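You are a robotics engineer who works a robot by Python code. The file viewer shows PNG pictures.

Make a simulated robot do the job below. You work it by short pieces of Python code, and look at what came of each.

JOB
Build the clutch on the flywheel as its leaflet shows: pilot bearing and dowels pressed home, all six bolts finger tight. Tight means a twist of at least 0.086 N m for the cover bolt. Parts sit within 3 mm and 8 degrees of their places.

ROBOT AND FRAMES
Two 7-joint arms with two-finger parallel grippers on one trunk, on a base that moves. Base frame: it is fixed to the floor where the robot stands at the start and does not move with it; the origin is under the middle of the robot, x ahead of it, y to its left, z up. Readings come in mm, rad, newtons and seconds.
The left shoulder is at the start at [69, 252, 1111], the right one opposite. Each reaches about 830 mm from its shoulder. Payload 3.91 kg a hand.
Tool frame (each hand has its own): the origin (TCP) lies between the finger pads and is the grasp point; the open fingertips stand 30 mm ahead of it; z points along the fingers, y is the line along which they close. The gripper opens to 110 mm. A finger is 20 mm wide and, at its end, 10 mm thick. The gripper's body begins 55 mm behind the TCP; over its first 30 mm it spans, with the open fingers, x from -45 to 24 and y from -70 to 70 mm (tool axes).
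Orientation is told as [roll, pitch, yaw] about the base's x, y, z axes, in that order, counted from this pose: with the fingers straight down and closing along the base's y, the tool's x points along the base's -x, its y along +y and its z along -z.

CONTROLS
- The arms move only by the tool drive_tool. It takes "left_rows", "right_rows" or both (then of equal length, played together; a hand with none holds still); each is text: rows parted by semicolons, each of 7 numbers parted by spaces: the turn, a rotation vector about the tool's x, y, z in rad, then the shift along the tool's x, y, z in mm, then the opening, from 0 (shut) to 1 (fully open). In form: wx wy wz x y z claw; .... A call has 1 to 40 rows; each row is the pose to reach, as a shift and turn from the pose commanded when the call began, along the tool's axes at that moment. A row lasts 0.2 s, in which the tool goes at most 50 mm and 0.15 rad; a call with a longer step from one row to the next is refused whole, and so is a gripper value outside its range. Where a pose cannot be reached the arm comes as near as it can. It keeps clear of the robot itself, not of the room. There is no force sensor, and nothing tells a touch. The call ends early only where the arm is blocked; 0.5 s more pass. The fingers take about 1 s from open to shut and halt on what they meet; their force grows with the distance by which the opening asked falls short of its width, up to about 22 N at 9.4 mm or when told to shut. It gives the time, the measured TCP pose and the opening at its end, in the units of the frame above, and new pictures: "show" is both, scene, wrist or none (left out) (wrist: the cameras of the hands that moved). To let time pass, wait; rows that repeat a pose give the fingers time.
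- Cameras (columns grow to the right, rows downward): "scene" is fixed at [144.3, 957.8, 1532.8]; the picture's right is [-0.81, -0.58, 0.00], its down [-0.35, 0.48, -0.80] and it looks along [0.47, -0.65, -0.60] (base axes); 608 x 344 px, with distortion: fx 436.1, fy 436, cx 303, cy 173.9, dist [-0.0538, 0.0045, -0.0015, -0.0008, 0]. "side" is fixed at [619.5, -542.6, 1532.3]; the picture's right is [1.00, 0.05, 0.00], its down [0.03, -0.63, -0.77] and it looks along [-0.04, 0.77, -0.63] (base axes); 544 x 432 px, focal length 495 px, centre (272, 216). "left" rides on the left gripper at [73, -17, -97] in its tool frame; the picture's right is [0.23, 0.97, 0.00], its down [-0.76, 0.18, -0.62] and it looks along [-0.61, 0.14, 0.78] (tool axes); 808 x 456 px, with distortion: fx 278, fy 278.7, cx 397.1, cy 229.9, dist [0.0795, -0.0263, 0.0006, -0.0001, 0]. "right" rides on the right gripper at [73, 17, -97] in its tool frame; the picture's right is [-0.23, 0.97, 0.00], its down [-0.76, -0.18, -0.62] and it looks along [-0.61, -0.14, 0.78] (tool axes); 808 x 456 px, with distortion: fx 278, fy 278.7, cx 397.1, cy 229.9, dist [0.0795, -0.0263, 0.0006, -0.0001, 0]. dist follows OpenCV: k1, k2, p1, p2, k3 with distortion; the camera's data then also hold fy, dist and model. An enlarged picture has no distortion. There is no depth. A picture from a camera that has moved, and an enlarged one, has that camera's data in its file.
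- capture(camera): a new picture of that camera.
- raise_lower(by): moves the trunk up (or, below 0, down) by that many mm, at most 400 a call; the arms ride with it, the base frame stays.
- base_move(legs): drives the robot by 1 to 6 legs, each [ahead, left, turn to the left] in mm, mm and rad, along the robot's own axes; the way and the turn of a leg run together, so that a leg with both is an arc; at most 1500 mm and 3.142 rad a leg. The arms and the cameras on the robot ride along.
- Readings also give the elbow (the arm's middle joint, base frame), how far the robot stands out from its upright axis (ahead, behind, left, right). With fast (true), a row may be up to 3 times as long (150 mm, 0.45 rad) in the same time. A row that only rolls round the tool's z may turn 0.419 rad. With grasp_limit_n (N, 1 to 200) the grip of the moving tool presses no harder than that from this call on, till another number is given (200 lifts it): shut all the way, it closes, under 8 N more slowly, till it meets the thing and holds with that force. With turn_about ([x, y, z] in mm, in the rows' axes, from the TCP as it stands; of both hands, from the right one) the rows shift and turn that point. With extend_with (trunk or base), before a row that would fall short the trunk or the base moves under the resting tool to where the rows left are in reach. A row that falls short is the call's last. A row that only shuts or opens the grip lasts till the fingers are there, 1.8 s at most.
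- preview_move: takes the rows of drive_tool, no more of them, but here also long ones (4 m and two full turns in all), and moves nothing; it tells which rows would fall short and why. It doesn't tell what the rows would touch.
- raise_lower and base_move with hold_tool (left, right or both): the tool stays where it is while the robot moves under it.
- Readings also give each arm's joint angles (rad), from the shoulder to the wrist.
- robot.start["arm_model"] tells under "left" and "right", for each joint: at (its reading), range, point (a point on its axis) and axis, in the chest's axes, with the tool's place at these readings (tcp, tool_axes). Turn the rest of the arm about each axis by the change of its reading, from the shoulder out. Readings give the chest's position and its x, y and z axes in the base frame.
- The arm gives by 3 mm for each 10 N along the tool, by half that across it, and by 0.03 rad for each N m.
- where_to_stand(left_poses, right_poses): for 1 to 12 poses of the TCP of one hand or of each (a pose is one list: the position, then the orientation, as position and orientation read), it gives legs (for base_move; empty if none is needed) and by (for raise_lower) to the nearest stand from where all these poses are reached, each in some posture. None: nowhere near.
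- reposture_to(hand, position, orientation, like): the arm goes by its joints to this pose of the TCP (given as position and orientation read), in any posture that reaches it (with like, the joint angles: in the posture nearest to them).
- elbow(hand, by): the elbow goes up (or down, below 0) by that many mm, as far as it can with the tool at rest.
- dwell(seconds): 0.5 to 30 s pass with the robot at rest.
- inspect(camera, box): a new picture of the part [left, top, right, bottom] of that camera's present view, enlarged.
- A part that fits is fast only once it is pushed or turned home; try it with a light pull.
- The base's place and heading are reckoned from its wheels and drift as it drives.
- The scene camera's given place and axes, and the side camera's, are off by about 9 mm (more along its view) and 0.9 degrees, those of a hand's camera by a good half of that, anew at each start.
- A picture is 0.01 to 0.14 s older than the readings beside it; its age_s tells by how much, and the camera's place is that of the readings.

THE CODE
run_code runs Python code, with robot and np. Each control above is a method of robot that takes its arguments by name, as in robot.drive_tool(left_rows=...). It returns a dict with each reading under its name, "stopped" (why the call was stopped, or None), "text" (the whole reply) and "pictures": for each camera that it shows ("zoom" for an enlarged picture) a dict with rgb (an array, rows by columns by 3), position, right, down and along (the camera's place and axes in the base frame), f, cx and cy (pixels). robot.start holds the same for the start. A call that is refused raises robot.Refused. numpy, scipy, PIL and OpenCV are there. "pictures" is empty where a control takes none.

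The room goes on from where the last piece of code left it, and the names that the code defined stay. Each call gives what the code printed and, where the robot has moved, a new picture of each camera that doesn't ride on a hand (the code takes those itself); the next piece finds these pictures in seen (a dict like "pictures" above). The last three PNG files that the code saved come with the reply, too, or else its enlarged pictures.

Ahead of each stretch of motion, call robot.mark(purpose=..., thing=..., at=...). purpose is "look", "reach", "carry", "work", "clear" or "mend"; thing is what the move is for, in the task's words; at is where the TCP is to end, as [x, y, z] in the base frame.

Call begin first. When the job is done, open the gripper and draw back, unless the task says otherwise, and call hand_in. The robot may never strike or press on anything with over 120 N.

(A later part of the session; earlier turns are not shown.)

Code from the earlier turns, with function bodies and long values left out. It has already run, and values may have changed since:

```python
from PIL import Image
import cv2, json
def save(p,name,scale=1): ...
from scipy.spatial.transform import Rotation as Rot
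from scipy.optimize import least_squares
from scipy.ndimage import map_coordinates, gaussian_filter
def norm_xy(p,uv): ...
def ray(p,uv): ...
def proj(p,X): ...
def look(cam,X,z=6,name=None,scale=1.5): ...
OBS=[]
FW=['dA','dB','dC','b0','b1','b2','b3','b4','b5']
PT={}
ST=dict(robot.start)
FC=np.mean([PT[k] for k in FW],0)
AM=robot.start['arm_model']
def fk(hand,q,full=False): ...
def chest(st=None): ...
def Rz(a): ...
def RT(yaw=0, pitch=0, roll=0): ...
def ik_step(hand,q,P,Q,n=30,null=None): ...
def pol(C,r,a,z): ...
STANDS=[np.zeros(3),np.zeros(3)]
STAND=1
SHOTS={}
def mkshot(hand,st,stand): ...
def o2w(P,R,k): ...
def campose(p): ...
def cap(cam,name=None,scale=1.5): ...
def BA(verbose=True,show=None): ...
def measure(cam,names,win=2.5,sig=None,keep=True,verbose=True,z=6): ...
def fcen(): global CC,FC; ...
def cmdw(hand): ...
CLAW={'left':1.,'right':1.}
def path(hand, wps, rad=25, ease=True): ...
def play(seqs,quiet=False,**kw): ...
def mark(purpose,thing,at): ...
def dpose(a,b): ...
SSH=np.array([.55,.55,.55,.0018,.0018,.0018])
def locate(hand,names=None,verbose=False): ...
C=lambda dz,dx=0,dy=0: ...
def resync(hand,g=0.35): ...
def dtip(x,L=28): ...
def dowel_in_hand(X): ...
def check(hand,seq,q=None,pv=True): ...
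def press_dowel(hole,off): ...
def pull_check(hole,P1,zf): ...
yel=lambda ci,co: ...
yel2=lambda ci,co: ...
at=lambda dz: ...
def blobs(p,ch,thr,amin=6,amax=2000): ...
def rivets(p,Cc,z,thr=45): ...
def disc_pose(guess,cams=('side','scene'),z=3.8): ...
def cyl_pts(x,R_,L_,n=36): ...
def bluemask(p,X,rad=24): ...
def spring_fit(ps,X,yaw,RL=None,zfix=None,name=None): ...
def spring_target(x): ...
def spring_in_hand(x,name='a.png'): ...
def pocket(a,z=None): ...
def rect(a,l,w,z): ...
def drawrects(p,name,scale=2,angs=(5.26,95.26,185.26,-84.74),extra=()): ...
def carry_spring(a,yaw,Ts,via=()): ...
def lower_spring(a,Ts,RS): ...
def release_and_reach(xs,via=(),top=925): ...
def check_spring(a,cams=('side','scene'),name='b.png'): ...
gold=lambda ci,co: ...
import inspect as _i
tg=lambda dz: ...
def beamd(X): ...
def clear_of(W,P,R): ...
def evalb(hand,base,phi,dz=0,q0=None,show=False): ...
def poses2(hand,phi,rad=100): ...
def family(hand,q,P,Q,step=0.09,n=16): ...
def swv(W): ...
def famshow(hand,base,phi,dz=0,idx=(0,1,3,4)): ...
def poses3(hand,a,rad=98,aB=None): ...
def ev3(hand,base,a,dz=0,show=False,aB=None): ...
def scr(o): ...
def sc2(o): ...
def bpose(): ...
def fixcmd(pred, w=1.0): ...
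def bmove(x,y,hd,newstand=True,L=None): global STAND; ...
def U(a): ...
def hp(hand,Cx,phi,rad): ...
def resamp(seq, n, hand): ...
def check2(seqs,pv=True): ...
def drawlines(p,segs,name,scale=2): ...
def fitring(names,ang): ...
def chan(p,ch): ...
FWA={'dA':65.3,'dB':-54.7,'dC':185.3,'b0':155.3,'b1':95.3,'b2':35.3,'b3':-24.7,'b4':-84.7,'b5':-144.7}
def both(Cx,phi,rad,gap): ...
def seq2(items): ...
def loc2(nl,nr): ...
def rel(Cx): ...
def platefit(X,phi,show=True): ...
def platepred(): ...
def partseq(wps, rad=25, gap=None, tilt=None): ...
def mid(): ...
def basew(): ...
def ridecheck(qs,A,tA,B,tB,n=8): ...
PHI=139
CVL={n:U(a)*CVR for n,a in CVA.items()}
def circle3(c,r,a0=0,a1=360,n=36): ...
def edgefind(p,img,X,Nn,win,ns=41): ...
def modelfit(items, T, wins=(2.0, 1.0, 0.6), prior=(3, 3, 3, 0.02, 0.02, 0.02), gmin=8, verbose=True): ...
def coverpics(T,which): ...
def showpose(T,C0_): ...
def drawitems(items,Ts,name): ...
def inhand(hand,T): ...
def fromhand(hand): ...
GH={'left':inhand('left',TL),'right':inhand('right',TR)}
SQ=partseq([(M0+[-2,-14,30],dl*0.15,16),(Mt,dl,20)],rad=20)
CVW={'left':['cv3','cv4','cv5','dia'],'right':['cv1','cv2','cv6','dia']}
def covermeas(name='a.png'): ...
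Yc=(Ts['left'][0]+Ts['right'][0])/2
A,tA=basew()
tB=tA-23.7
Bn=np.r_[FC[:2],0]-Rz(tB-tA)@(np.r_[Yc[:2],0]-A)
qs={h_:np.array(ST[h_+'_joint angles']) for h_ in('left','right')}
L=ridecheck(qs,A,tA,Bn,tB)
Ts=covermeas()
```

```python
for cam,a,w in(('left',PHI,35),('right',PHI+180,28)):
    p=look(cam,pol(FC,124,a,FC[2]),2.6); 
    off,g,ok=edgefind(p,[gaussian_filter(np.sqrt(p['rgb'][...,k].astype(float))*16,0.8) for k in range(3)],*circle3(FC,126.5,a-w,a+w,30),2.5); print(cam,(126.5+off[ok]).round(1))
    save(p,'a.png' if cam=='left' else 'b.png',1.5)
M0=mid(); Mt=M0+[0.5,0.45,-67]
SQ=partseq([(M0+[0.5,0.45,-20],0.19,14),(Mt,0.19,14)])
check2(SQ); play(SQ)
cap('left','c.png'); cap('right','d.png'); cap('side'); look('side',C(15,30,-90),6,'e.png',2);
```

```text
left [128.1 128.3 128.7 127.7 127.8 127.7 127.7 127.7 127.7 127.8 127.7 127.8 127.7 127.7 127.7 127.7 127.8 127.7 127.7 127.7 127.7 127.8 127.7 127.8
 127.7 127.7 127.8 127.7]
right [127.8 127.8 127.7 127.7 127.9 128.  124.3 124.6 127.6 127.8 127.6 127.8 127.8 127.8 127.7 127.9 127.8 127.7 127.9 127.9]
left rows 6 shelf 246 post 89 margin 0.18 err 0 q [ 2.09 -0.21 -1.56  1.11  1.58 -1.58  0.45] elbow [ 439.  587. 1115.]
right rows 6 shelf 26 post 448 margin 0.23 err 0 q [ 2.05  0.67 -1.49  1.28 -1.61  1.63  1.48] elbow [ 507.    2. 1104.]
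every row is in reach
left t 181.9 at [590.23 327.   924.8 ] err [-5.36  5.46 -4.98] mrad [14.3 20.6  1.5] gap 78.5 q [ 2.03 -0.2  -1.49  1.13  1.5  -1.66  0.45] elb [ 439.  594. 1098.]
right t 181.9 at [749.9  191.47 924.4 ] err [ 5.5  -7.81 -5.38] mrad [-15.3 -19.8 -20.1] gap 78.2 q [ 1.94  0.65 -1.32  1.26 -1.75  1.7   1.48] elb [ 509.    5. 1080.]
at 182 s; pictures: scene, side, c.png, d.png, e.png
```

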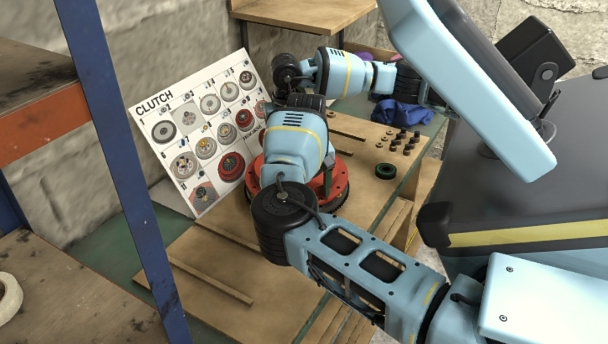

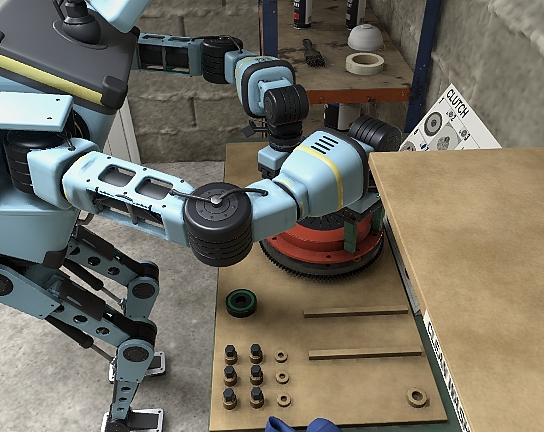

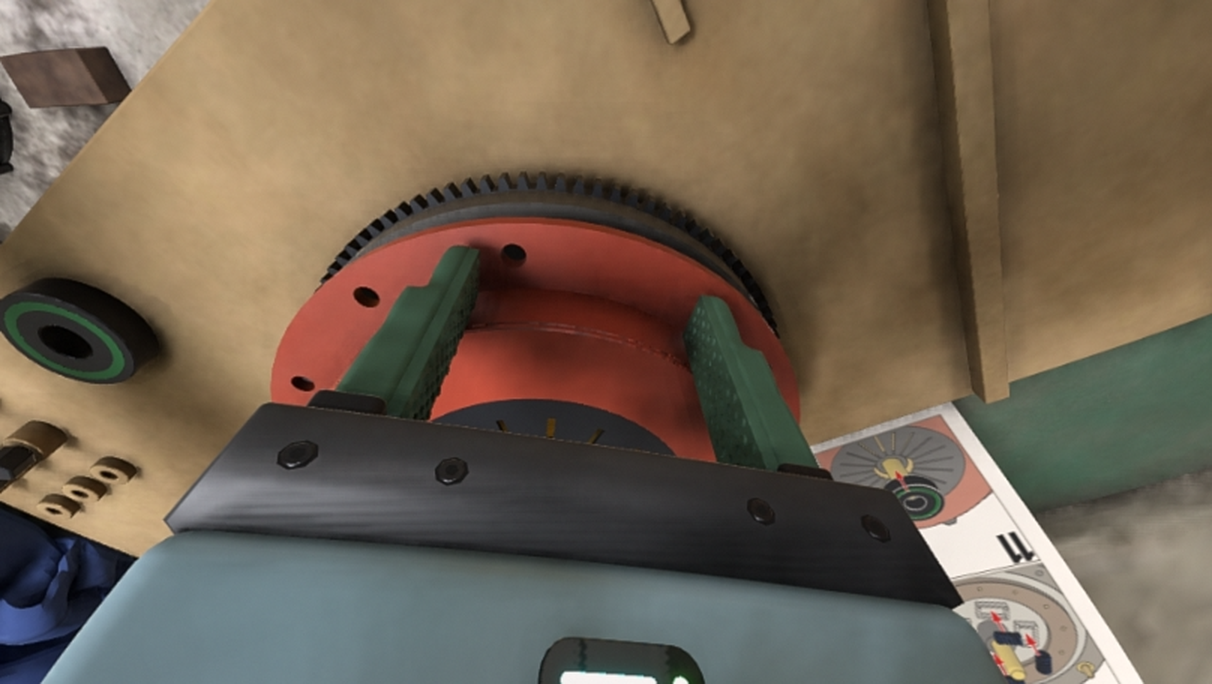

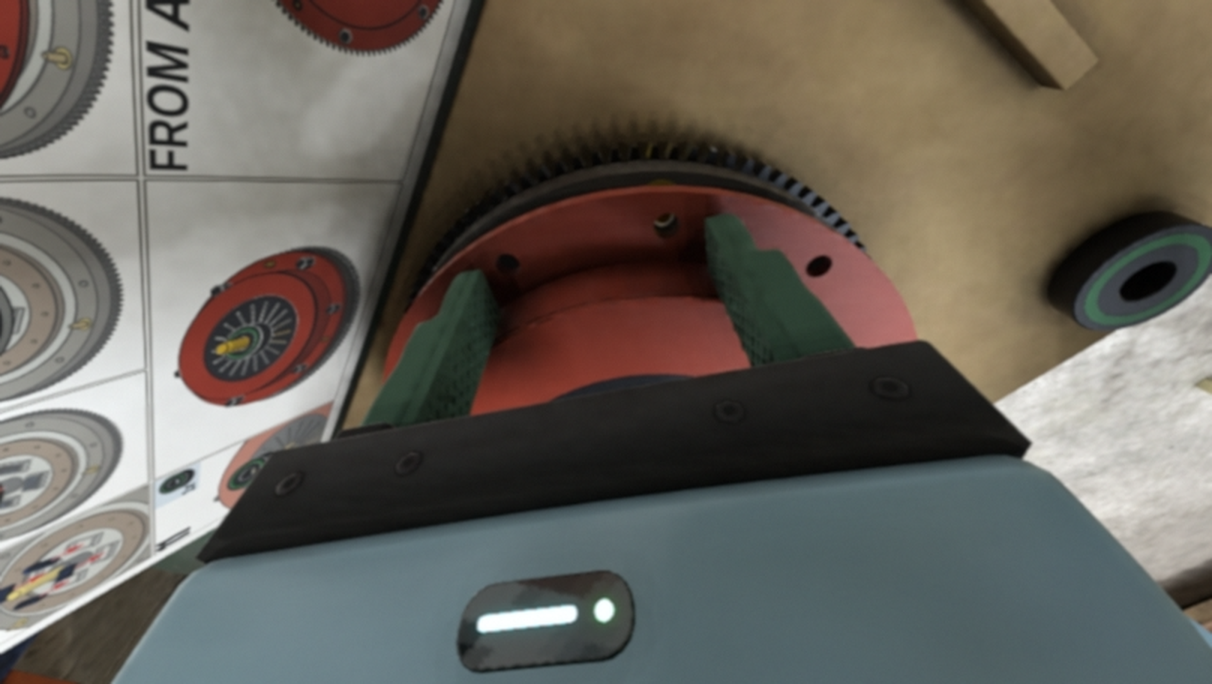

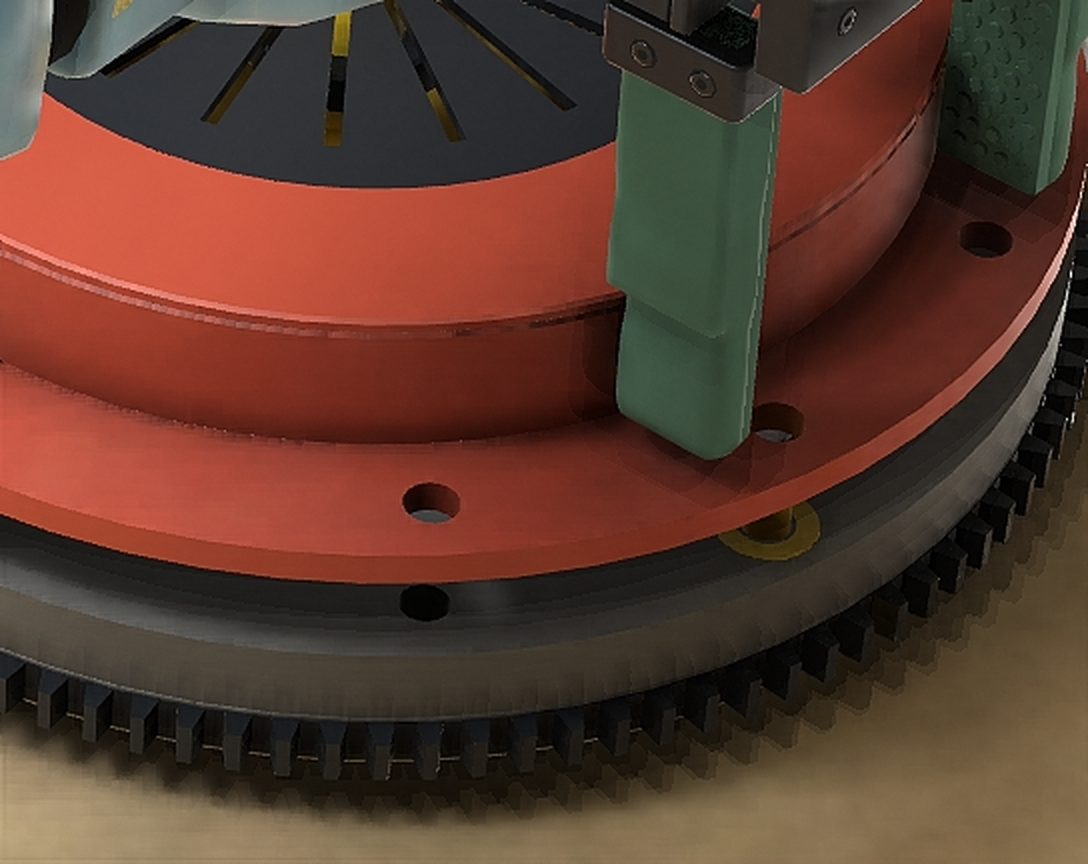

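```python
def jointfit(items,T,hands=('left','right'),wins=(1.6,0.9,0.6),prior=(2,2,2,.01,.01,.01),gmin=6,verbose=True):
    # items: (picture, points, normals, weight, 'w' for world or 'c' for the part)
    imgs={id(it[0]):[gaussian_filter(np.sqrt(it[0]['rgb'][...,k].astype(float))*16,0.8) for k in range(3)] for it in items}
    ks=[mkshot(h_,ST,STAND) for h_ in hands]; pr=np.r_[prior,np.tile(np.array(SSH)*1.3,len(ks))]
    x=np.r_[np.zeros(6),np.concatenate([SHOTS[k]['d'] for k in ks])]
    def setx(x):
        for i,k in enumerate(ks): SHOTS[k]['d']=x[6+6*i:12+6*i].copy()
        return {'c':(T[0]+x[:3],Rot.from_rotvec(x[3:6]).as_matrix()@T[1]),'w':(np.zeros(3),np.eye(3))}
    for win in wins:
        F=setx(x); ob=[]
        for p,X,Nn,w,fr in items:
            c,R=F[fr]; off,g,ok=edgefind(p,imgs[id(p)],X@R.T+c,Nn@R.T,win); ok&=g>gmin
            ob.append((p,X[ok],Nn[ok],norm_xy(p,proj(p,(X@R.T+c+off[:,None]*(Nn@R.T))[ok])),w,fr) if ok.sum() else None)
        def res(x,raw=False):
            F=setx(x); out=[]; cp={}
            for o in ob:
                if o is None: out.append(np.zeros(0)); continue
                p,X,Nn,nx,w,fr=o; c,R=F[fr]
                if p['cam'] not in cp: cp[p['cam']]=campose(p)
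                cc,Rc=cp[p['cam']]; d=np.c_[nx[:,:2],np.ones(len(nx))]@Rc.T
                cl=(cc-c)@R; dl=d@R; E=cl+dl*((X[:,2]-cl[2])/dl[:,2])[:,None]; e=((E-X)*Nn).sum(1)
                out.append(e if raw else e*w/0.1)
            return out if raw else np.concatenate(out+[x/pr])
        s=least_squares(res,x,loss='cauchy',x_scale=pr,max_nfev=25); x=s.x
    if verbose: print('fit',[(o[0]['cam'][:2]+o[5],len(e),round(float(np.median(e)),2),round(float(np.median(abs(e))),2)) for o,e in zip(ob,res(x,True)) if o]); print('d',x[6:].reshape(-1,6)*[1,1,1,1e3,1e3,1e3])
    return setx(x)['c']
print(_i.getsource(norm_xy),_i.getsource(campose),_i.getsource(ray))
def coverjoint(side=('cv1','cv6'),scene=(),rim=True,name='a.png'):
    Tl,Tr_=fromhand('left'),fromhand('right'); T=((Tl[0]+Tr_[0])/2,Rot.from_matrix([Tl[1],Tr_[1]]).mean().as_matrix())
    items=[(*it,'c') for it in coverpics(T,CVW)]
    for cam,a,w in(('left',PHI,30),('right',PHI+180,22)):
        if rim: items.append((look(cam,pol(FC,124,a,FC[2]),2.8),*circle3(FC,127.75,a-w,a+w,40),1,'w'))
        items.append((look(cam,PT['rel'],2.5),*circle3(PT['rel'],24.25,n=40),0.7,'w'))
    for cam,nn in(('side',side),('scene',scene)):
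        if nn: items+=[(*it[:3],0.5,'c') for it in coverpics(T,{cam:nn})]
    T=jointfit(items,T); showpose(T,FC)
    for h_ in GH: GH[h_]=inhand(h_,T)
    for n,m in(('cv2','dB'),('cv4','dC'),('cv8','dA')): print(m,T[0]+T[1]@CVL[n]-PT[m])
    if name: drawitems([it[:4] for it in items],[T if it[4]=='c' else (np.zeros(3),np.eye(3)) for it in items],name)
    return T
cap('scene'); look('scene',C(20,-90,-20),6,'b.png',1.5)
T=coverjoint(scene=('cv5',))
```

```text
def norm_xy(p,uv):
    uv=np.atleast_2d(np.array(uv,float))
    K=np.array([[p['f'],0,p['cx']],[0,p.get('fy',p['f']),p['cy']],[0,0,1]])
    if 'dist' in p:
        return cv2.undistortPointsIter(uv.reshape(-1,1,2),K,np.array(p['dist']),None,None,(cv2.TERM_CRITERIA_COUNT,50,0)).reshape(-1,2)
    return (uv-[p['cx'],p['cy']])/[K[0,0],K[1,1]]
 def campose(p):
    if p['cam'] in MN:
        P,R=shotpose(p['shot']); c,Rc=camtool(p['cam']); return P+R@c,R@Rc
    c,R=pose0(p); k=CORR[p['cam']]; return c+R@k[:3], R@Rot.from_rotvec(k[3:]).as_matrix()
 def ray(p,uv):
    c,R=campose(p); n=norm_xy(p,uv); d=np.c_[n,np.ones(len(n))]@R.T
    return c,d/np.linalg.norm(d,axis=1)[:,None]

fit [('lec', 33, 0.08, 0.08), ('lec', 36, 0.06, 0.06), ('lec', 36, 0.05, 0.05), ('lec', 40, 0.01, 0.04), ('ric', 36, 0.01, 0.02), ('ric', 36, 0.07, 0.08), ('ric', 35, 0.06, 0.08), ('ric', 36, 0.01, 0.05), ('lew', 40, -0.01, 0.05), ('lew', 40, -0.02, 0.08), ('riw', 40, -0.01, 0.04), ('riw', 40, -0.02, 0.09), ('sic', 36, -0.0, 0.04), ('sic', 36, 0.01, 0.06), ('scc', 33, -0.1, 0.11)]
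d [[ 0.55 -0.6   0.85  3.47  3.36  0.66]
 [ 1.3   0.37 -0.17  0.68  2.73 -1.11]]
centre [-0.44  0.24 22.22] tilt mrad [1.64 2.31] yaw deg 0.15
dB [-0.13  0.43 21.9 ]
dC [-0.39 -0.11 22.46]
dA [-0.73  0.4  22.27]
at 182 s; pictures: b.png, a.png
```

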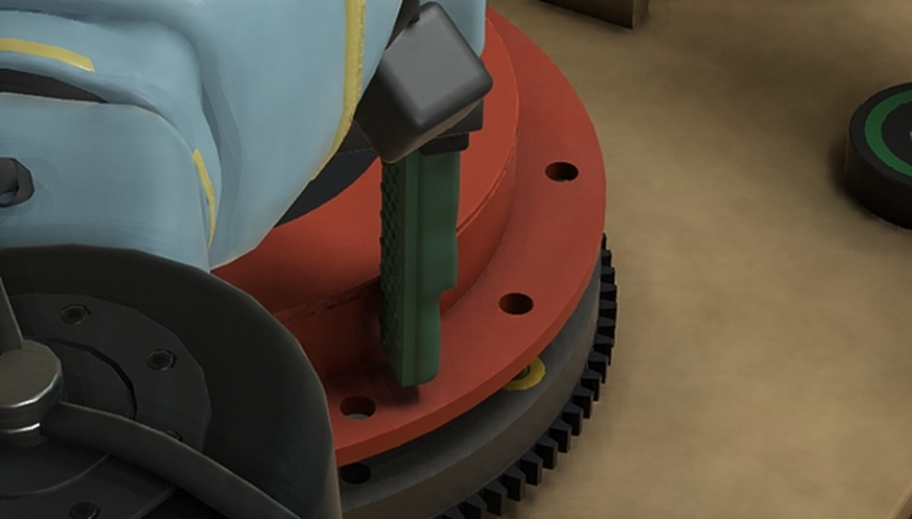

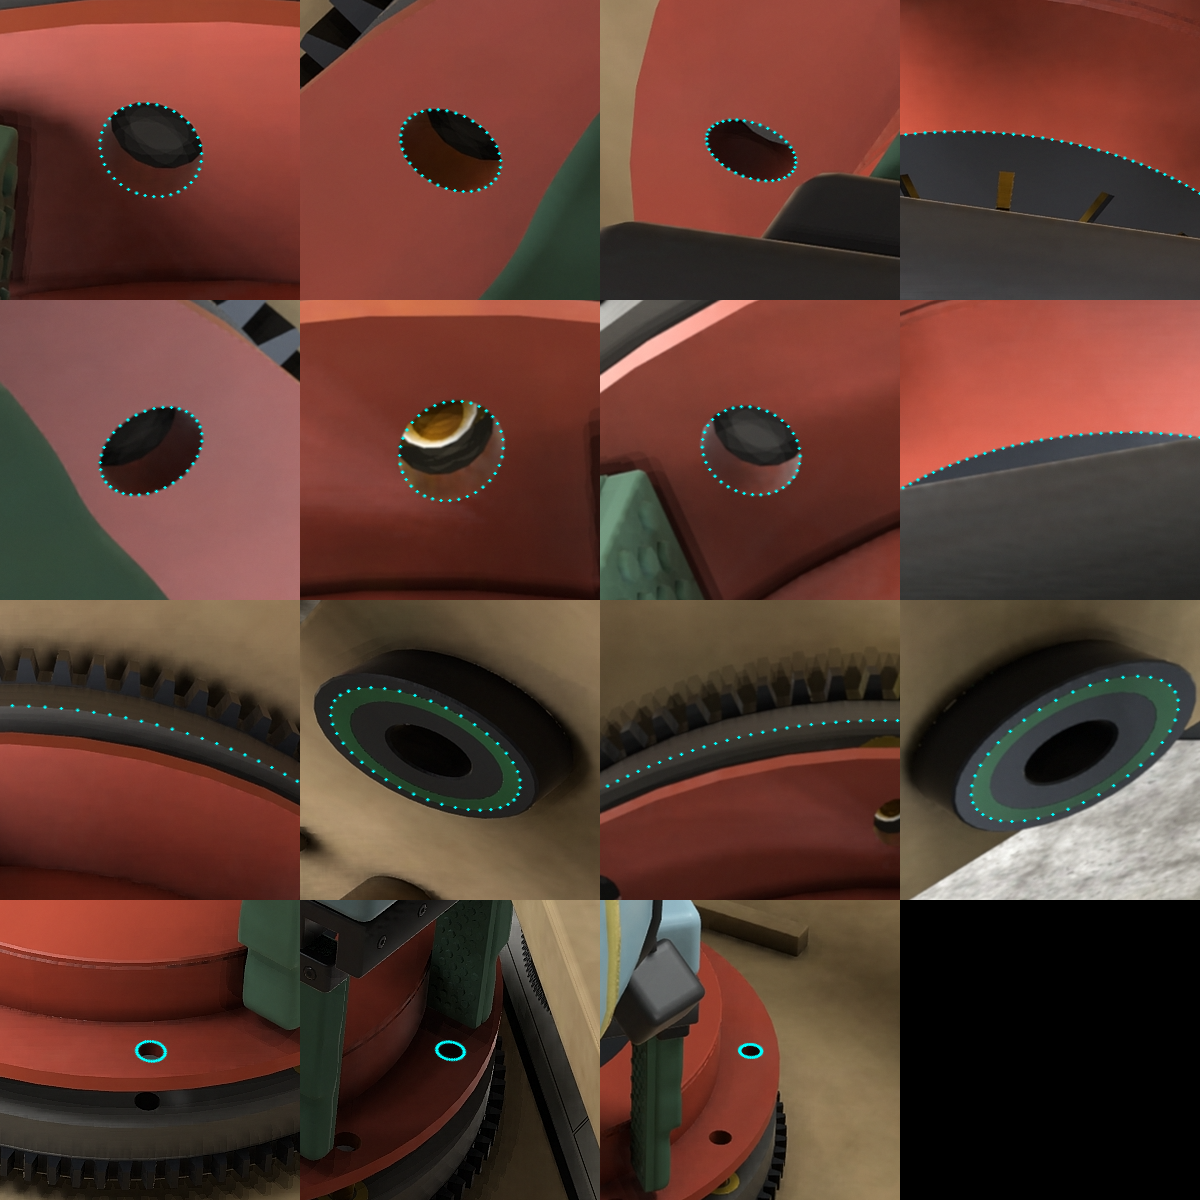

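```python
cm={h_:cmdw(h_) for h_ in('left','right')}; M0=mid()
def pstep(d,yaw,cm,M0): return {h_:(M0+d+Rz(yaw)@(cm[h_][0]-M0),Rz(yaw)@cm[h_][1],CLAW[h_]) for h_ in cm}
SQ=seq2([pstep(np.array([0.45,-0.25,-dz]),-0.17,cm,M0) for dz in(1.5,3.5,5.5,8,11)])
play(SQ)
T=coverjoint(scene=('cv5',),name=None)
look('right',T[0]+T[1]@CVL['cv2'],4,'a.png'); look('left',T[0]+T[1]@CVL['cv4'],4,'b.png');
```

```text
left t 183.2 at [592.03 326.   913.9 ] err [-4.19  4.49 -4.88] mrad [17.3 19.4  2.5] gap 78.6 q [ 2.01 -0.2  -1.5   1.12  1.49 -1.64  0.45] elb [ 440.  593. 1094.]
right t 183.2 at [751.1  190.47 913.3 ] err [ 6.43 -8.34 -5.48] mrad [-14.1 -18.2 -19.1] gap 78.2 q [ 1.92  0.65 -1.32  1.25 -1.76  1.68  1.47] elb [ 510.    9. 1075.]
fit [('lec', 35, 0.07, 0.07), ('lec', 35, 0.02, 0.05), ('lec', 36, 0.04, 0.04), ('lec', 40, -0.01, 0.03), ('ric', 36, 0.01, 0.03), ('ric', 36, 0.04, 0.11), ('ric', 35, 0.06, 0.07), ('ric', 36, 0.01, 0.04), ('lew', 31, -0.03, 0.04), ('lew', 32, 0.01, 0.11), ('riw', 37, -0.02, 0.05), ('riw', 31, -0.05, 0.08), ('sic', 36, 0.01, 0.05), ('sic', 36, 0.01, 0.07), ('scc', 36, -0.15, 0.15)]
d [[-0.07  0.08 -0.53  0.13  2.12  0.87]
 [ 0.75  0.47  0.17 -0.27 -0.78 -2.11]]
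centre [ 0.36 -0.04 10.95] tilt mrad [-1.03 -3.71] yaw deg 0.05
dB [ 0.51  0.04 11.29]
dC [ 0.39 -0.19 10.53]
dA [ 0.25  0.04 11.02]
at 183 s; pictures: scene, side, a.png, b.png
```

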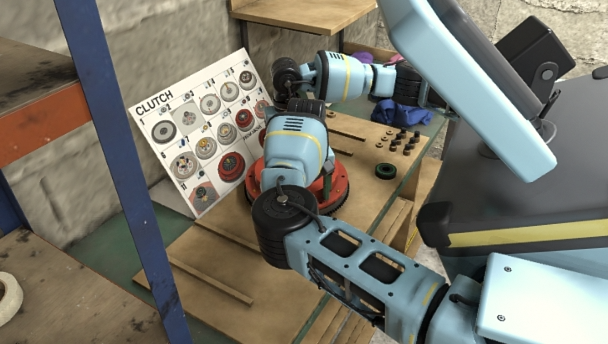

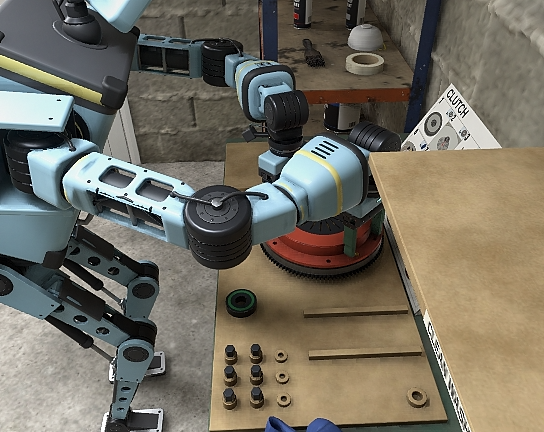

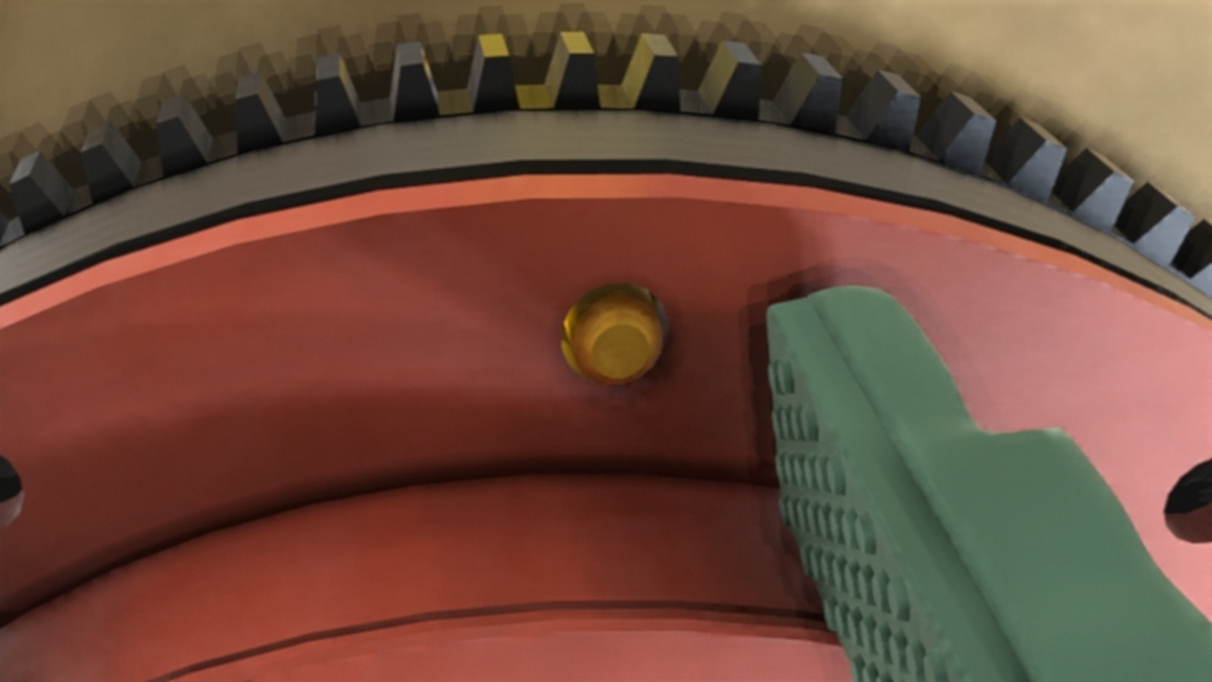

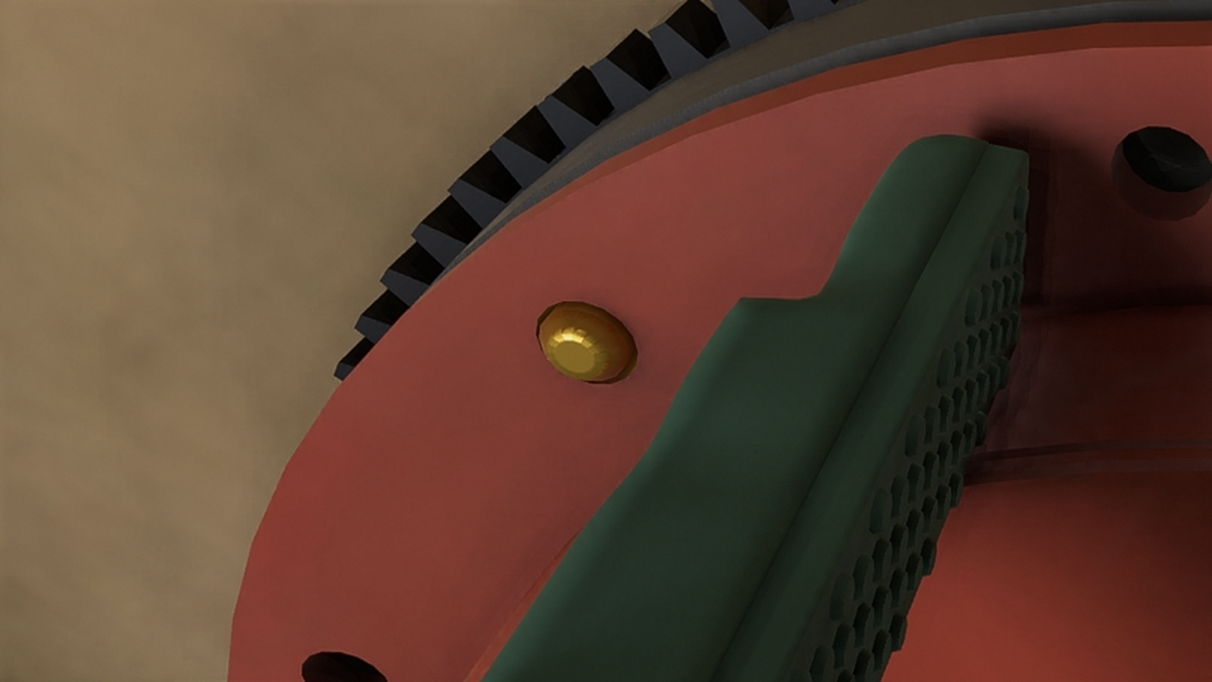

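```python
cm={h_:cmdw(h_) for h_ in('left','right')}; M0=mid()
SQ=seq2([pstep(np.array([0.2,0.0,-1.0])*[dz/12.5,1,dz],0,cm,M0) for dz in(3,6.5,10,12.5)])
play(SQ)
T=coverjoint(side=('cv1','cv6'),scene=('cv5',),rim=False,name=None)
cap('side'); look('side',C(5,10,-110),6,'a.png',2); cap('scene'); look('scene',C(5,-100,-20),6,'b.png',1.5);
```

```text
left t 184.2 at [590.93 326.2  907.8 ] err [-5.49  4.69  1.52] mrad [ 9.3 14.4  2.5] gap 78.6 q [ 2.   -0.2  -1.5   1.13  1.47 -1.63  0.45] elb [ 439.  593. 1084.]
right t 184.2 at [751.3  191.27 908.3 ] err [ 6.43 -7.54  2.02] mrad [-15.3 -19.8 -19.1] gap 78.2 q [ 1.91  0.65 -1.32  1.25 -1.77  1.67  1.47] elb [ 509.    8. 1072.]
fit [('lec', 36, 0.06, 0.06), ('lec', 36, 0.04, 0.12), ('lec', 36, 0.04, 0.04), ('lec', 40, 0.0, 0.03), ('ric', 36, 0.01, 0.03), ('ric', 33, 0.11, 0.12), ('ric', 36, 0.06, 0.06), ('ric', 37, 0.01, 0.03), ('lew', 30, -0.01, 0.06), ('riw', 28, -0.07, 0.09), ('sic', 36, 0.01, 0.03), ('sic', 36, 0.01, 0.05), ('scc', 36, -0.16, 0.16)]
d [[ 0.17 -0.38  0.53  1.57  3.32  0.83]
 [ 0.87 -0.21 -0.33 -1.83  0.5  -0.91]]
centre [ 0.33 -0.14  5.98] tilt mrad [0.44 0.94] yaw deg 0.11
dB [ 0.57 -0.    5.87]
dC [ 0.37 -0.41  6.08]
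dA [ 0.11 -0.02  5.98]
at 184 s; pictures: scene, side, a.png, b.png
```

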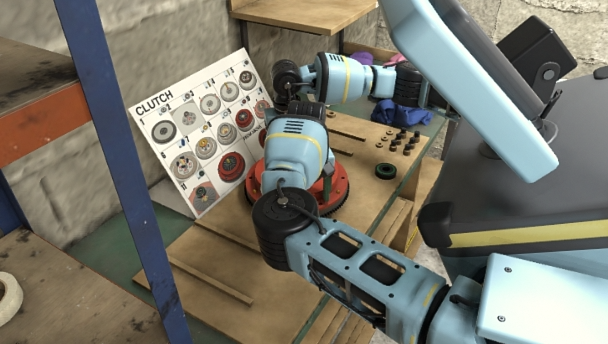

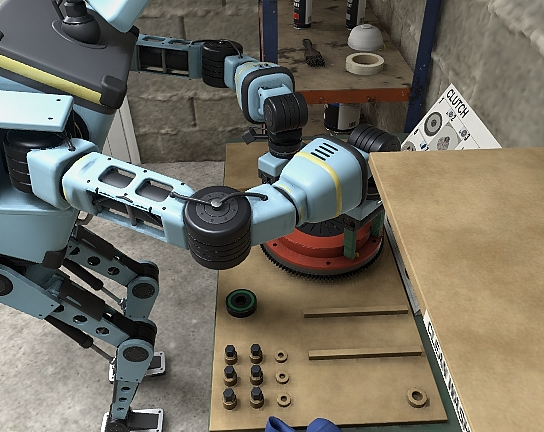

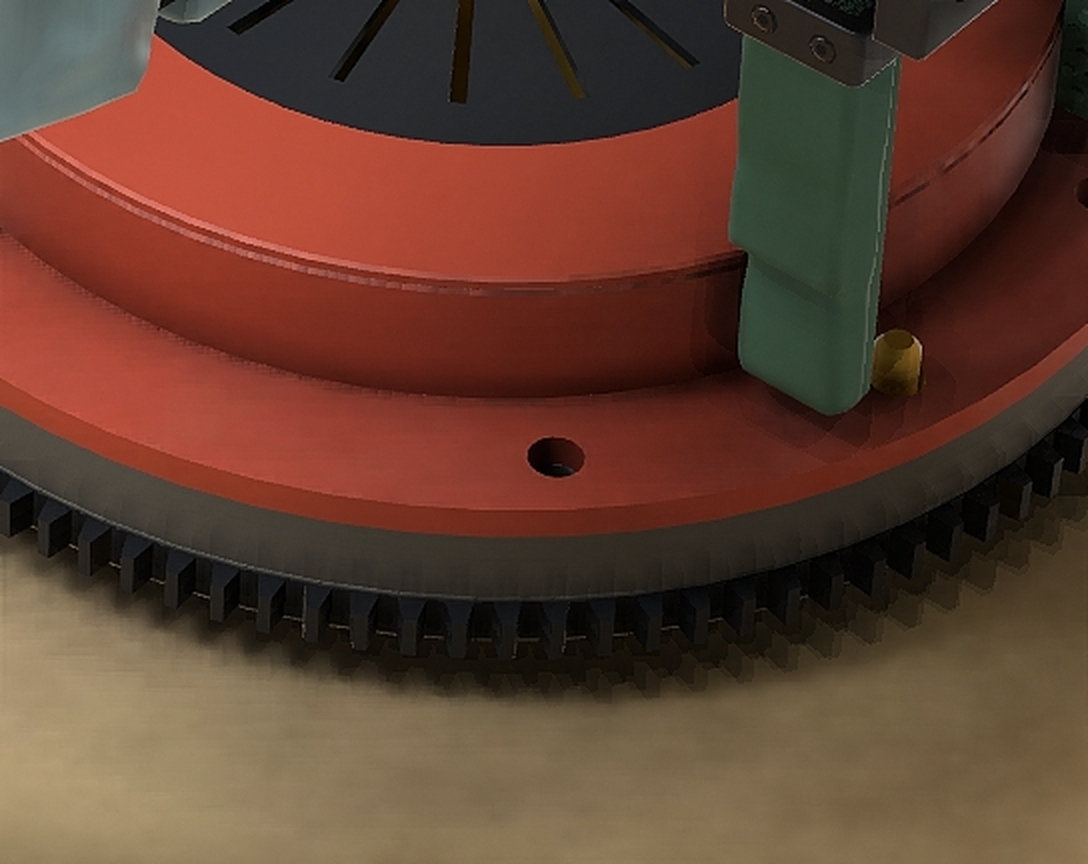

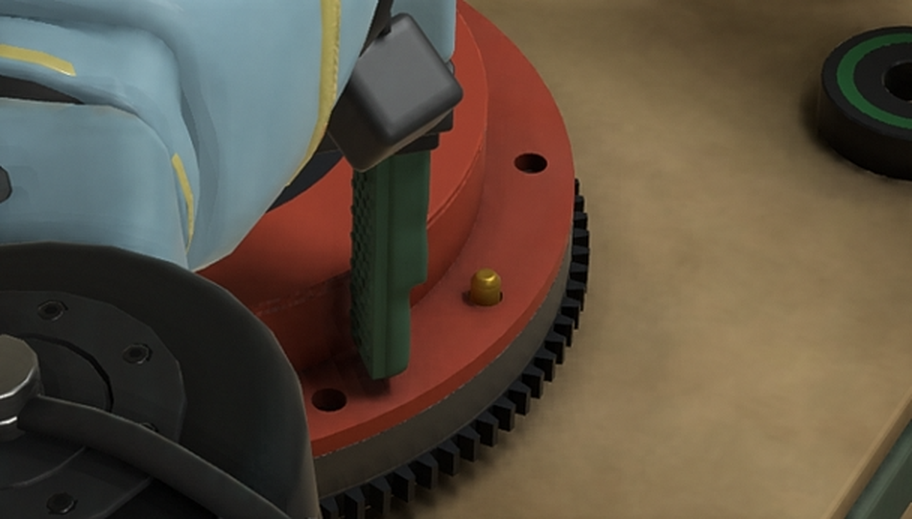

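```python
CVT=T; ZF=FC[2]+6.0
HA={n:FWA[n] for n in FW[3:]}
def bpose_(X,yaw,o,z):
    R=RT(yaw); return np.r_[X[:2],z]+R@[o,0,0],R
def tour2(hand,poses,q=None):
    c,Rc=o2w(*chest(),STANDS[STAND]); q=np.array(ST[hand+'_joint angles'] if q is None else q); lim=np.array(AM[hand]['range'])
    for nm,X,R in poses:
        p0,R0=fk(hand,q); P=Rc.T@(np.array(X)-c); Q=Rc.T@R; rv=Rot.from_matrix(R0.T@Q).as_rotvec()
        for s in np.linspace(0,1,8)[1:]: q,e,pts=ik_step(hand,q,p0+(P-p0)*s,R0@Rot.from_rotvec(rv*s).as_matrix(),4 if s<1 else 15)
        m=np.minimum(q-lim[:,0],lim[:,1]-q); W=pts@Rc.T+c; a,b,_=clear_of(W,X,R)
        print('%-8s'%nm,q,'err %.0f marg %.2f j%d shelf %.0f'%(e,m.min(),m.argmin()+1,a),'elbow',W[3].round(0))
    return q
PLAN=[('B2',-234.7,'b4',-234.7,6),('B1',-174.7,'b3',-174.7,6),('B4',-114.7,'b2',-114.7,6),('B3',-114.7,'b5',-114.7,-6),('B6',-54.7,'b1',-54.7,6),('B5',-54.7,'b0',5.3,6)]
ps=[]
for b,y0,hn,y1,o in PLAN:
    ps+=[(b,*bpose_(PT[b],y0,o,884)),(hn+' up',*bpose_(PT[hn],y1,o,950)),(hn+' in',*bpose_(PT[hn],y1,o,912)),(hn+' end',*bpose_(PT[hn],y1-60,o,907))]
tour2('right',ps);
```

```text
B2       [ 1.69  1.57 -1.3   1.95 -1.61  1.46  1.52] err 0 marg 0.54 j6 shelf 132 elbow [ 287. -194. 1109.]
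b4 up    [ 2.02  0.92 -1.4   1.6  -1.6   1.69  1.82] err 0 marg 0.31 j6 shelf 27 elbow [ 465.  -72. 1103.]
b4 in    [ 1.97  0.92 -1.45  1.6  -1.63  1.61  1.81] err 0 marg 0.39 j6 shelf 42 elbow [ 463.  -74. 1091.]
b4 end   [ 1.92  0.93 -1.4   1.63 -1.66  1.63  2.87] err 0 marg 0.13 j7 shelf 50 elbow [ 460.  -77. 1083.]
B1       [ 1.81  1.68 -1.45  2.09 -1.62  1.44  0.51] err 0 marg 0.42 j4 shelf 167 elbow [ 254. -201. 1117.]
b3 up    [ 2.06  0.51 -1.44  0.98 -1.65  1.67  0.56] err 0 marg 0.34 j6 shelf 38 elbow [ 522.   49. 1112.]
b3 in    [ 2.01  0.51 -1.46  0.99 -1.66  1.61  0.56] err 0 marg 0.40 j6 shelf 51 elbow [ 521.   48. 1094.]
b3 end   [ 1.99  0.53 -1.43  1.01 -1.68  1.61  1.61] err 0 marg 0.40 j6 shelf 51 elbow [ 520.   42. 1089.]
B4       [ 1.85  1.6  -1.47  1.89 -1.6   1.46 -0.67] err 0 marg 0.55 j6 shelf 132 elbow [ 278. -196. 1110.]
b2 up    [ 2.08  0.25 -1.45  0.85 -1.65  1.66 -0.35] err 0 marg 0.35 j6 shelf 122 elbow [ 531.  137. 1115.]
b2 in    [ 2.02  0.25 -1.47  0.86 -1.67  1.6  -0.35] err 0 marg 0.41 j6 shelf 129 elbow [ 531.  136. 1096.]
b2 end   [ 2.    0.25 -1.45  0.84 -1.69  1.6   0.68] err 0 marg 0.40 j6 shelf 130 elbow [ 531.  135. 1091.]
B3       [ 1.82  1.75 -1.47  2.01 -1.59  1.42 -0.69] err 0 marg 0.50 j4 shelf 175 elbow [ 230. -204. 1122.]
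b5 up    [ 2.03  0.99 -1.42  2.05 -1.54  1.68  0.1 ] err 0 marg 0.33 j6 shelf 117 elbow [ 449.  -92. 1106.]
b5 in    [ 1.97  1.   -1.47  2.06 -1.62  1.61  0.1 ] err 0 marg 0.40 j6 shelf 126 elbow [ 447.  -93. 1093.]
b5 end   [ 1.95  0.99 -1.46  2.07 -1.63  1.6   1.17] err 0 marg 0.40 j6 shelf 130 elbow [ 449.  -91. 1089.]
B6       [ 1.89  1.64 -1.51  1.8  -1.59  1.45 -1.84] err 0 marg 0.56 j6 shelf 137 elbow [ 264. -199. 1112.]
b1 up    [ 2.07  0.36 -1.48  1.41 -1.59  1.66 -0.95] err 0 marg 0.35 j6 shelf 125 elbow [ 530.  100. 1113.]
b1 in    [ 2.02  0.36 -1.51  1.42 -1.63  1.6  -0.95] err 0 marg 0.40 j6 shelf 132 elbow [ 530.   99. 1094.]
b1 end   [ 2.    0.35 -1.49  1.39 -1.65  1.61  0.08] err 0 marg 0.40 j6 shelf 135 elbow [ 530.  103. 1088.]
B5       [ 1.88  1.77 -1.53  1.93 -1.59  1.42 -1.84] err 0 marg 0.58 j4 shelf 175 elbow [ 224. -205. 1120.]
b0 up    [ 2.06  0.65 -1.47  1.96 -1.54  1.66 -1.74] err 0 marg 0.34 j6 shelf 132 elbow [ 508.    5. 1111.]
b0 in    [ 2.    0.66 -1.51  1.97 -1.62  1.61 -1.74] err 0 marg 0.40 j6 shelf 140 elbow [ 507.    4. 1093.]
b0 end   [ 1.98  0.64 -1.5   1.95 -1.64  1.61 -0.7 ] err 0 marg 0.40 j6 shelf 141 elbow [ 509.    9. 1087.]
at 184 s; pictures: none, as the robot has not moved
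```

```python
cm={h_:cmdw(h_) for h_ in('left','right')}; sg={'left':1,'right':-1}; u2=U(PHI+1)
steps=[(4,0.5,80),(8,1.2,80),(12,2,80),(15,8,80),(18,26,80),(20,40,80)]
SQ={h_:[(cm[h_][0]+sg[h_]*u2*dr+[0,0,dz],cm[h_][1],g_/110) for dr,dz,g_ in steps] for h_ in cm}
mark('clear','cover',SQ['right'][-1][0])
check2(SQ,pv=False); play(SQ)
for h_ in('left','right'): resync(h_,0.3)
Pb,Rb=bpose_(PT['B2'],-234.7,6,903)
sL=path('left',[(np.array([470,470,965.]),RT(-30),80,45),(np.array([360,720,960.]),RT(-10),80,45)],rad=90)
sR=path('right',[(np.array([700,110,946.]),RT(-226),55,40),(Pb,Rb,25,35)],rad=60)
n=max(len(sL),len(sR)); SQ={'left':resamp(sL,n,'left'),'right':resamp(sR,n,'right')}
check2(SQ)
mark('reach','cover bolt',Pb-[0,0,19])
play(SQ)
cap('right','a.png'); cap('scene'); cap('side'); look('scene',C(15),4.5,'b.png',2); look('right',PT['B2'],5,'c.png');
```

```text
left rows 6 shelf 256 post 72 margin 0.21 err 0 q [ 2.07 -0.14 -1.48  1.23  1.53 -1.65  0.5 ] elbow [ 439.  607. 1112.]
right rows 6 shelf 25 post 449 margin 0.31 err 0 q [ 2.01  0.64 -1.37  1.18 -1.68  1.7   1.4 ] elbow [ 509.    9. 1100.]
left t 185.8 at [579.23 335.81 945.3 ] err [-1.86  1.44 -0.98] mrad [ 0.8 -0.6  4.5] gap 79.6 q [ 2.05 -0.14 -1.46  1.24  1.51 -1.67  0.51] elb [ 441.  610. 1108.]
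right t 185.8 at [759.6  188.07 944.1 ] err [-0.59  2.12 -2.18] mrad [ 1.5 -1.3  1.9] gap 79.9 q [ 1.97  0.63 -1.3   1.18 -1.73  1.73  1.4 ] elb [ 509.   16. 1093.]
left rows 11 shelf 289 post 23 margin 0.07 err 0 q [ 2.09  1.31 -1.43  2.45  1.69 -1.66  0.79] elbow [ 160.  953. 1118.]
right rows 11 shelf 10 post 476 margin 0.29 err 0 q [ 1.86  1.58 -1.42  1.96 -1.59  1.51  1.52] elbow [ 285. -194. 1112.]
every row is in reach
left t 188.9 at [360.5  719.05 962.7 ] err [ 0.5  -0.95  2.7 ] mrad [ 1.3 -4.3  4.4] gap 79.6 q [ 1.97  1.3  -1.28  2.45  1.69 -1.71  0.8 ] elb [ 164.  954. 1106.]
right t 188.9 at [561.65 -55.69 903.  ] err [ 0.84 -0.49  0.  ] mrad [ 0.3 -2.2  0.9] gap 24.9 q [ 1.69  1.58 -1.24  1.96 -1.59  1.51  1.52] elb [ 290. -191. 1109.]
at 189 s; pictures: scene, side, a.png, b.png, c.png
```

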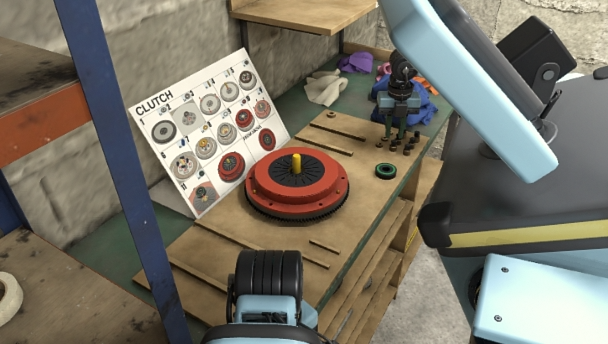

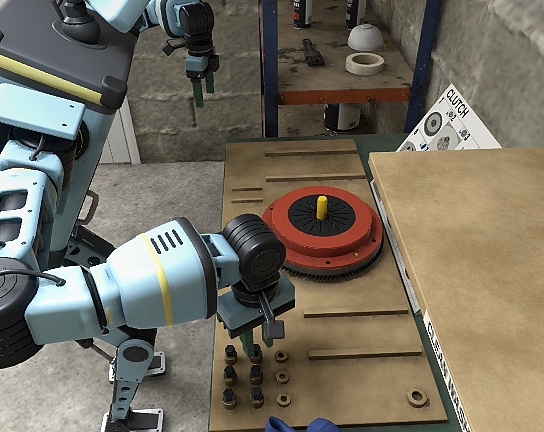

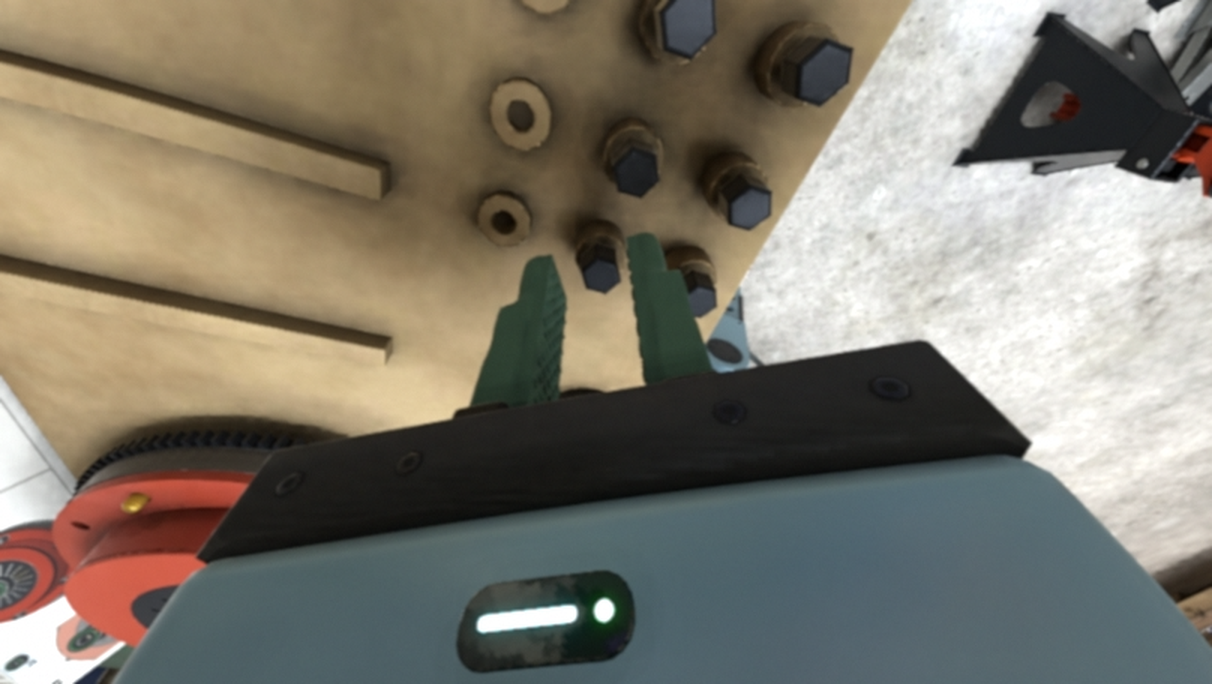

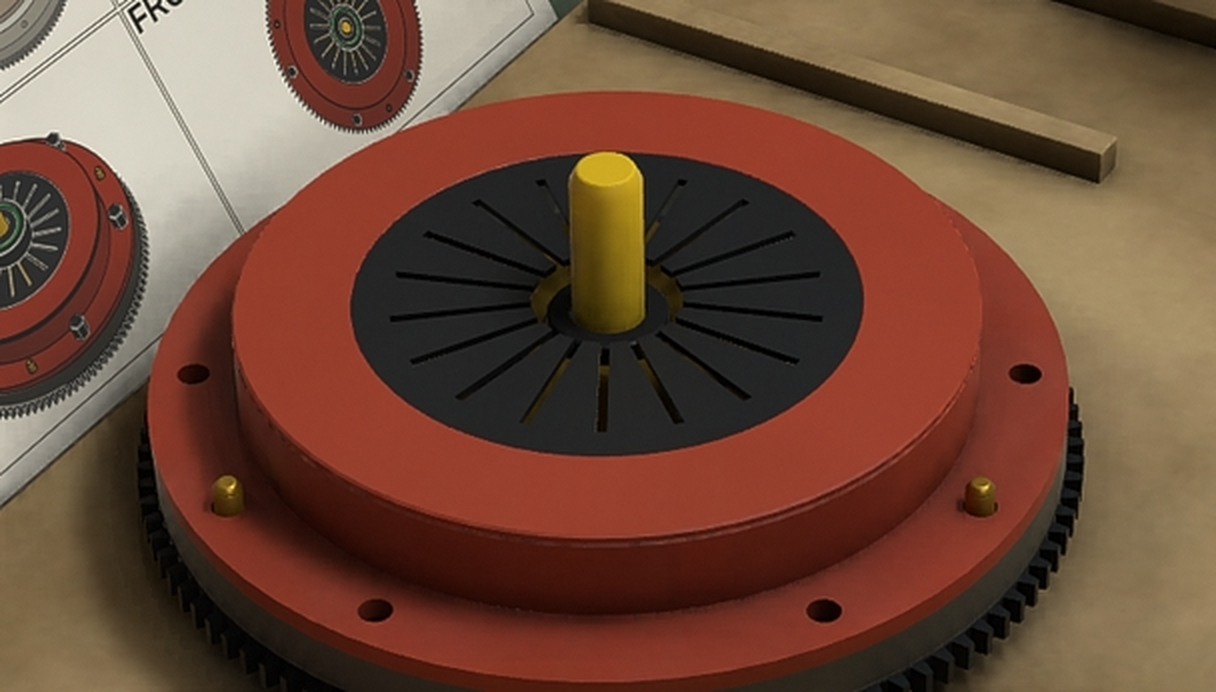

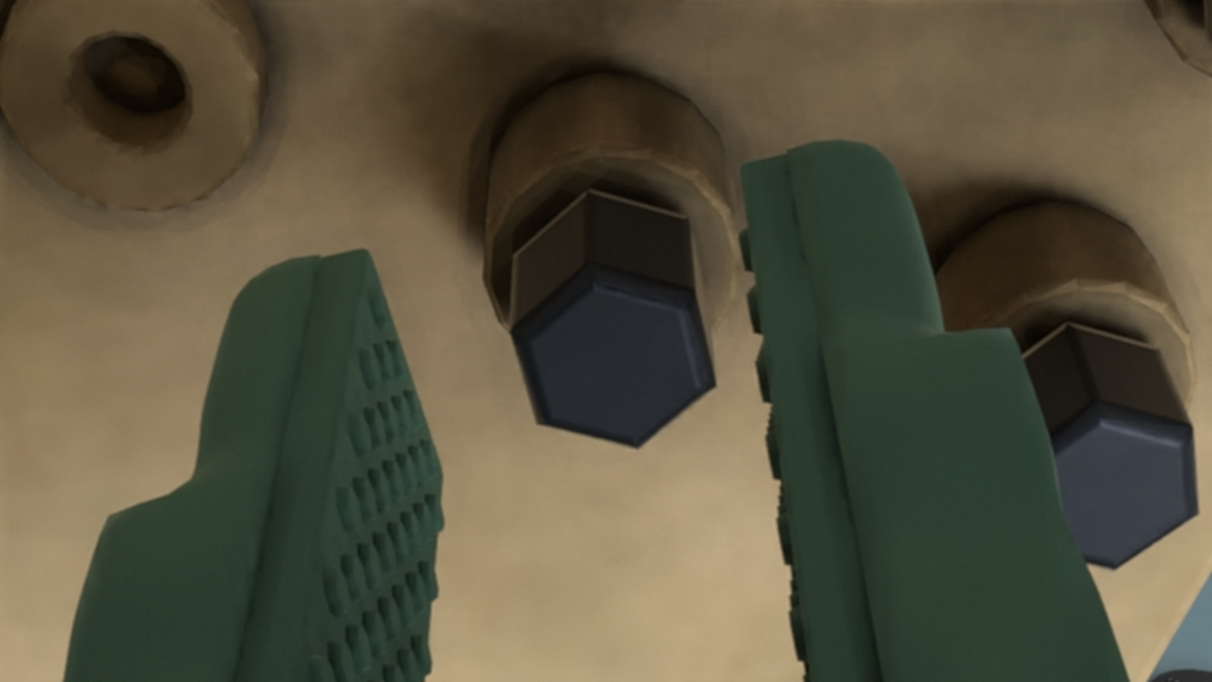

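```python
def hexedges(af,z,ang0=0,idx=range(6),n=7):
    X=[];N=[]; r=af/np.sqrt(3)
    for k in idx:
        a,b=U(ang0+60*k)*r,U(ang0+60*k+60)*r
        for s in np.linspace(0.17,0.83,n): X.append(a+(b-a)*s+[0,0,z]); N.append(U(ang0+60*k+30))
    return np.array(X),np.array(N)
def drawhex(p,T,af=15,h_=14,ch=0.8,im=None,S=1):
    im=cv2.resize(p['rgb'],None,fx=S,fy=S,interpolation=cv2.INTER_CUBIC) if im is None else im
    for a,z,col in((af-2*ch,0,(0,255,255)),(af,-ch,(255,0,255)),(af,-h_,(0,255,0))):
        X,_=hexedges(a,z); 
        for u in proj(p,X@T[1].T+T[0])*S-.5: cv2.circle(im,(int(u[0]*16),int(u[1]*16)),18,col,-1,cv2.LINE_AA,4)
    return im
def crop(im,p,X,half,S=1):
    u=(proj(p,X)[0]*S).astype(int); u=np.clip(u,half,[im.shape[1]-half,im.shape[0]-half]); return im[u[1]-half:u[1]+half,u[0]-half:u[0]+half]
ims=[]
for n in('B2','B4','B3'):
    T=(PT[n],Rz(5.3)); row=[]
    p=look('right',PT[n]-[0,0,5],6); row.append(crop(drawhex(p,T),p,PT[n]-[0,0,5],200))
    p=look('side',PT[n],6); row.append(crop(drawhex(p,T,S=3),p,PT[n]-[0,0,5],200,3))
    p=look('scene',PT[n],6); row.append(crop(drawhex(p,T,S=3),p,PT[n]-[0,0,5],200,3))
    ims.append(np.hstack(row))
Image.fromarray(np.vstack(ims)).save('a.png')
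```

```text
at 189 s; pictures: a.png
```

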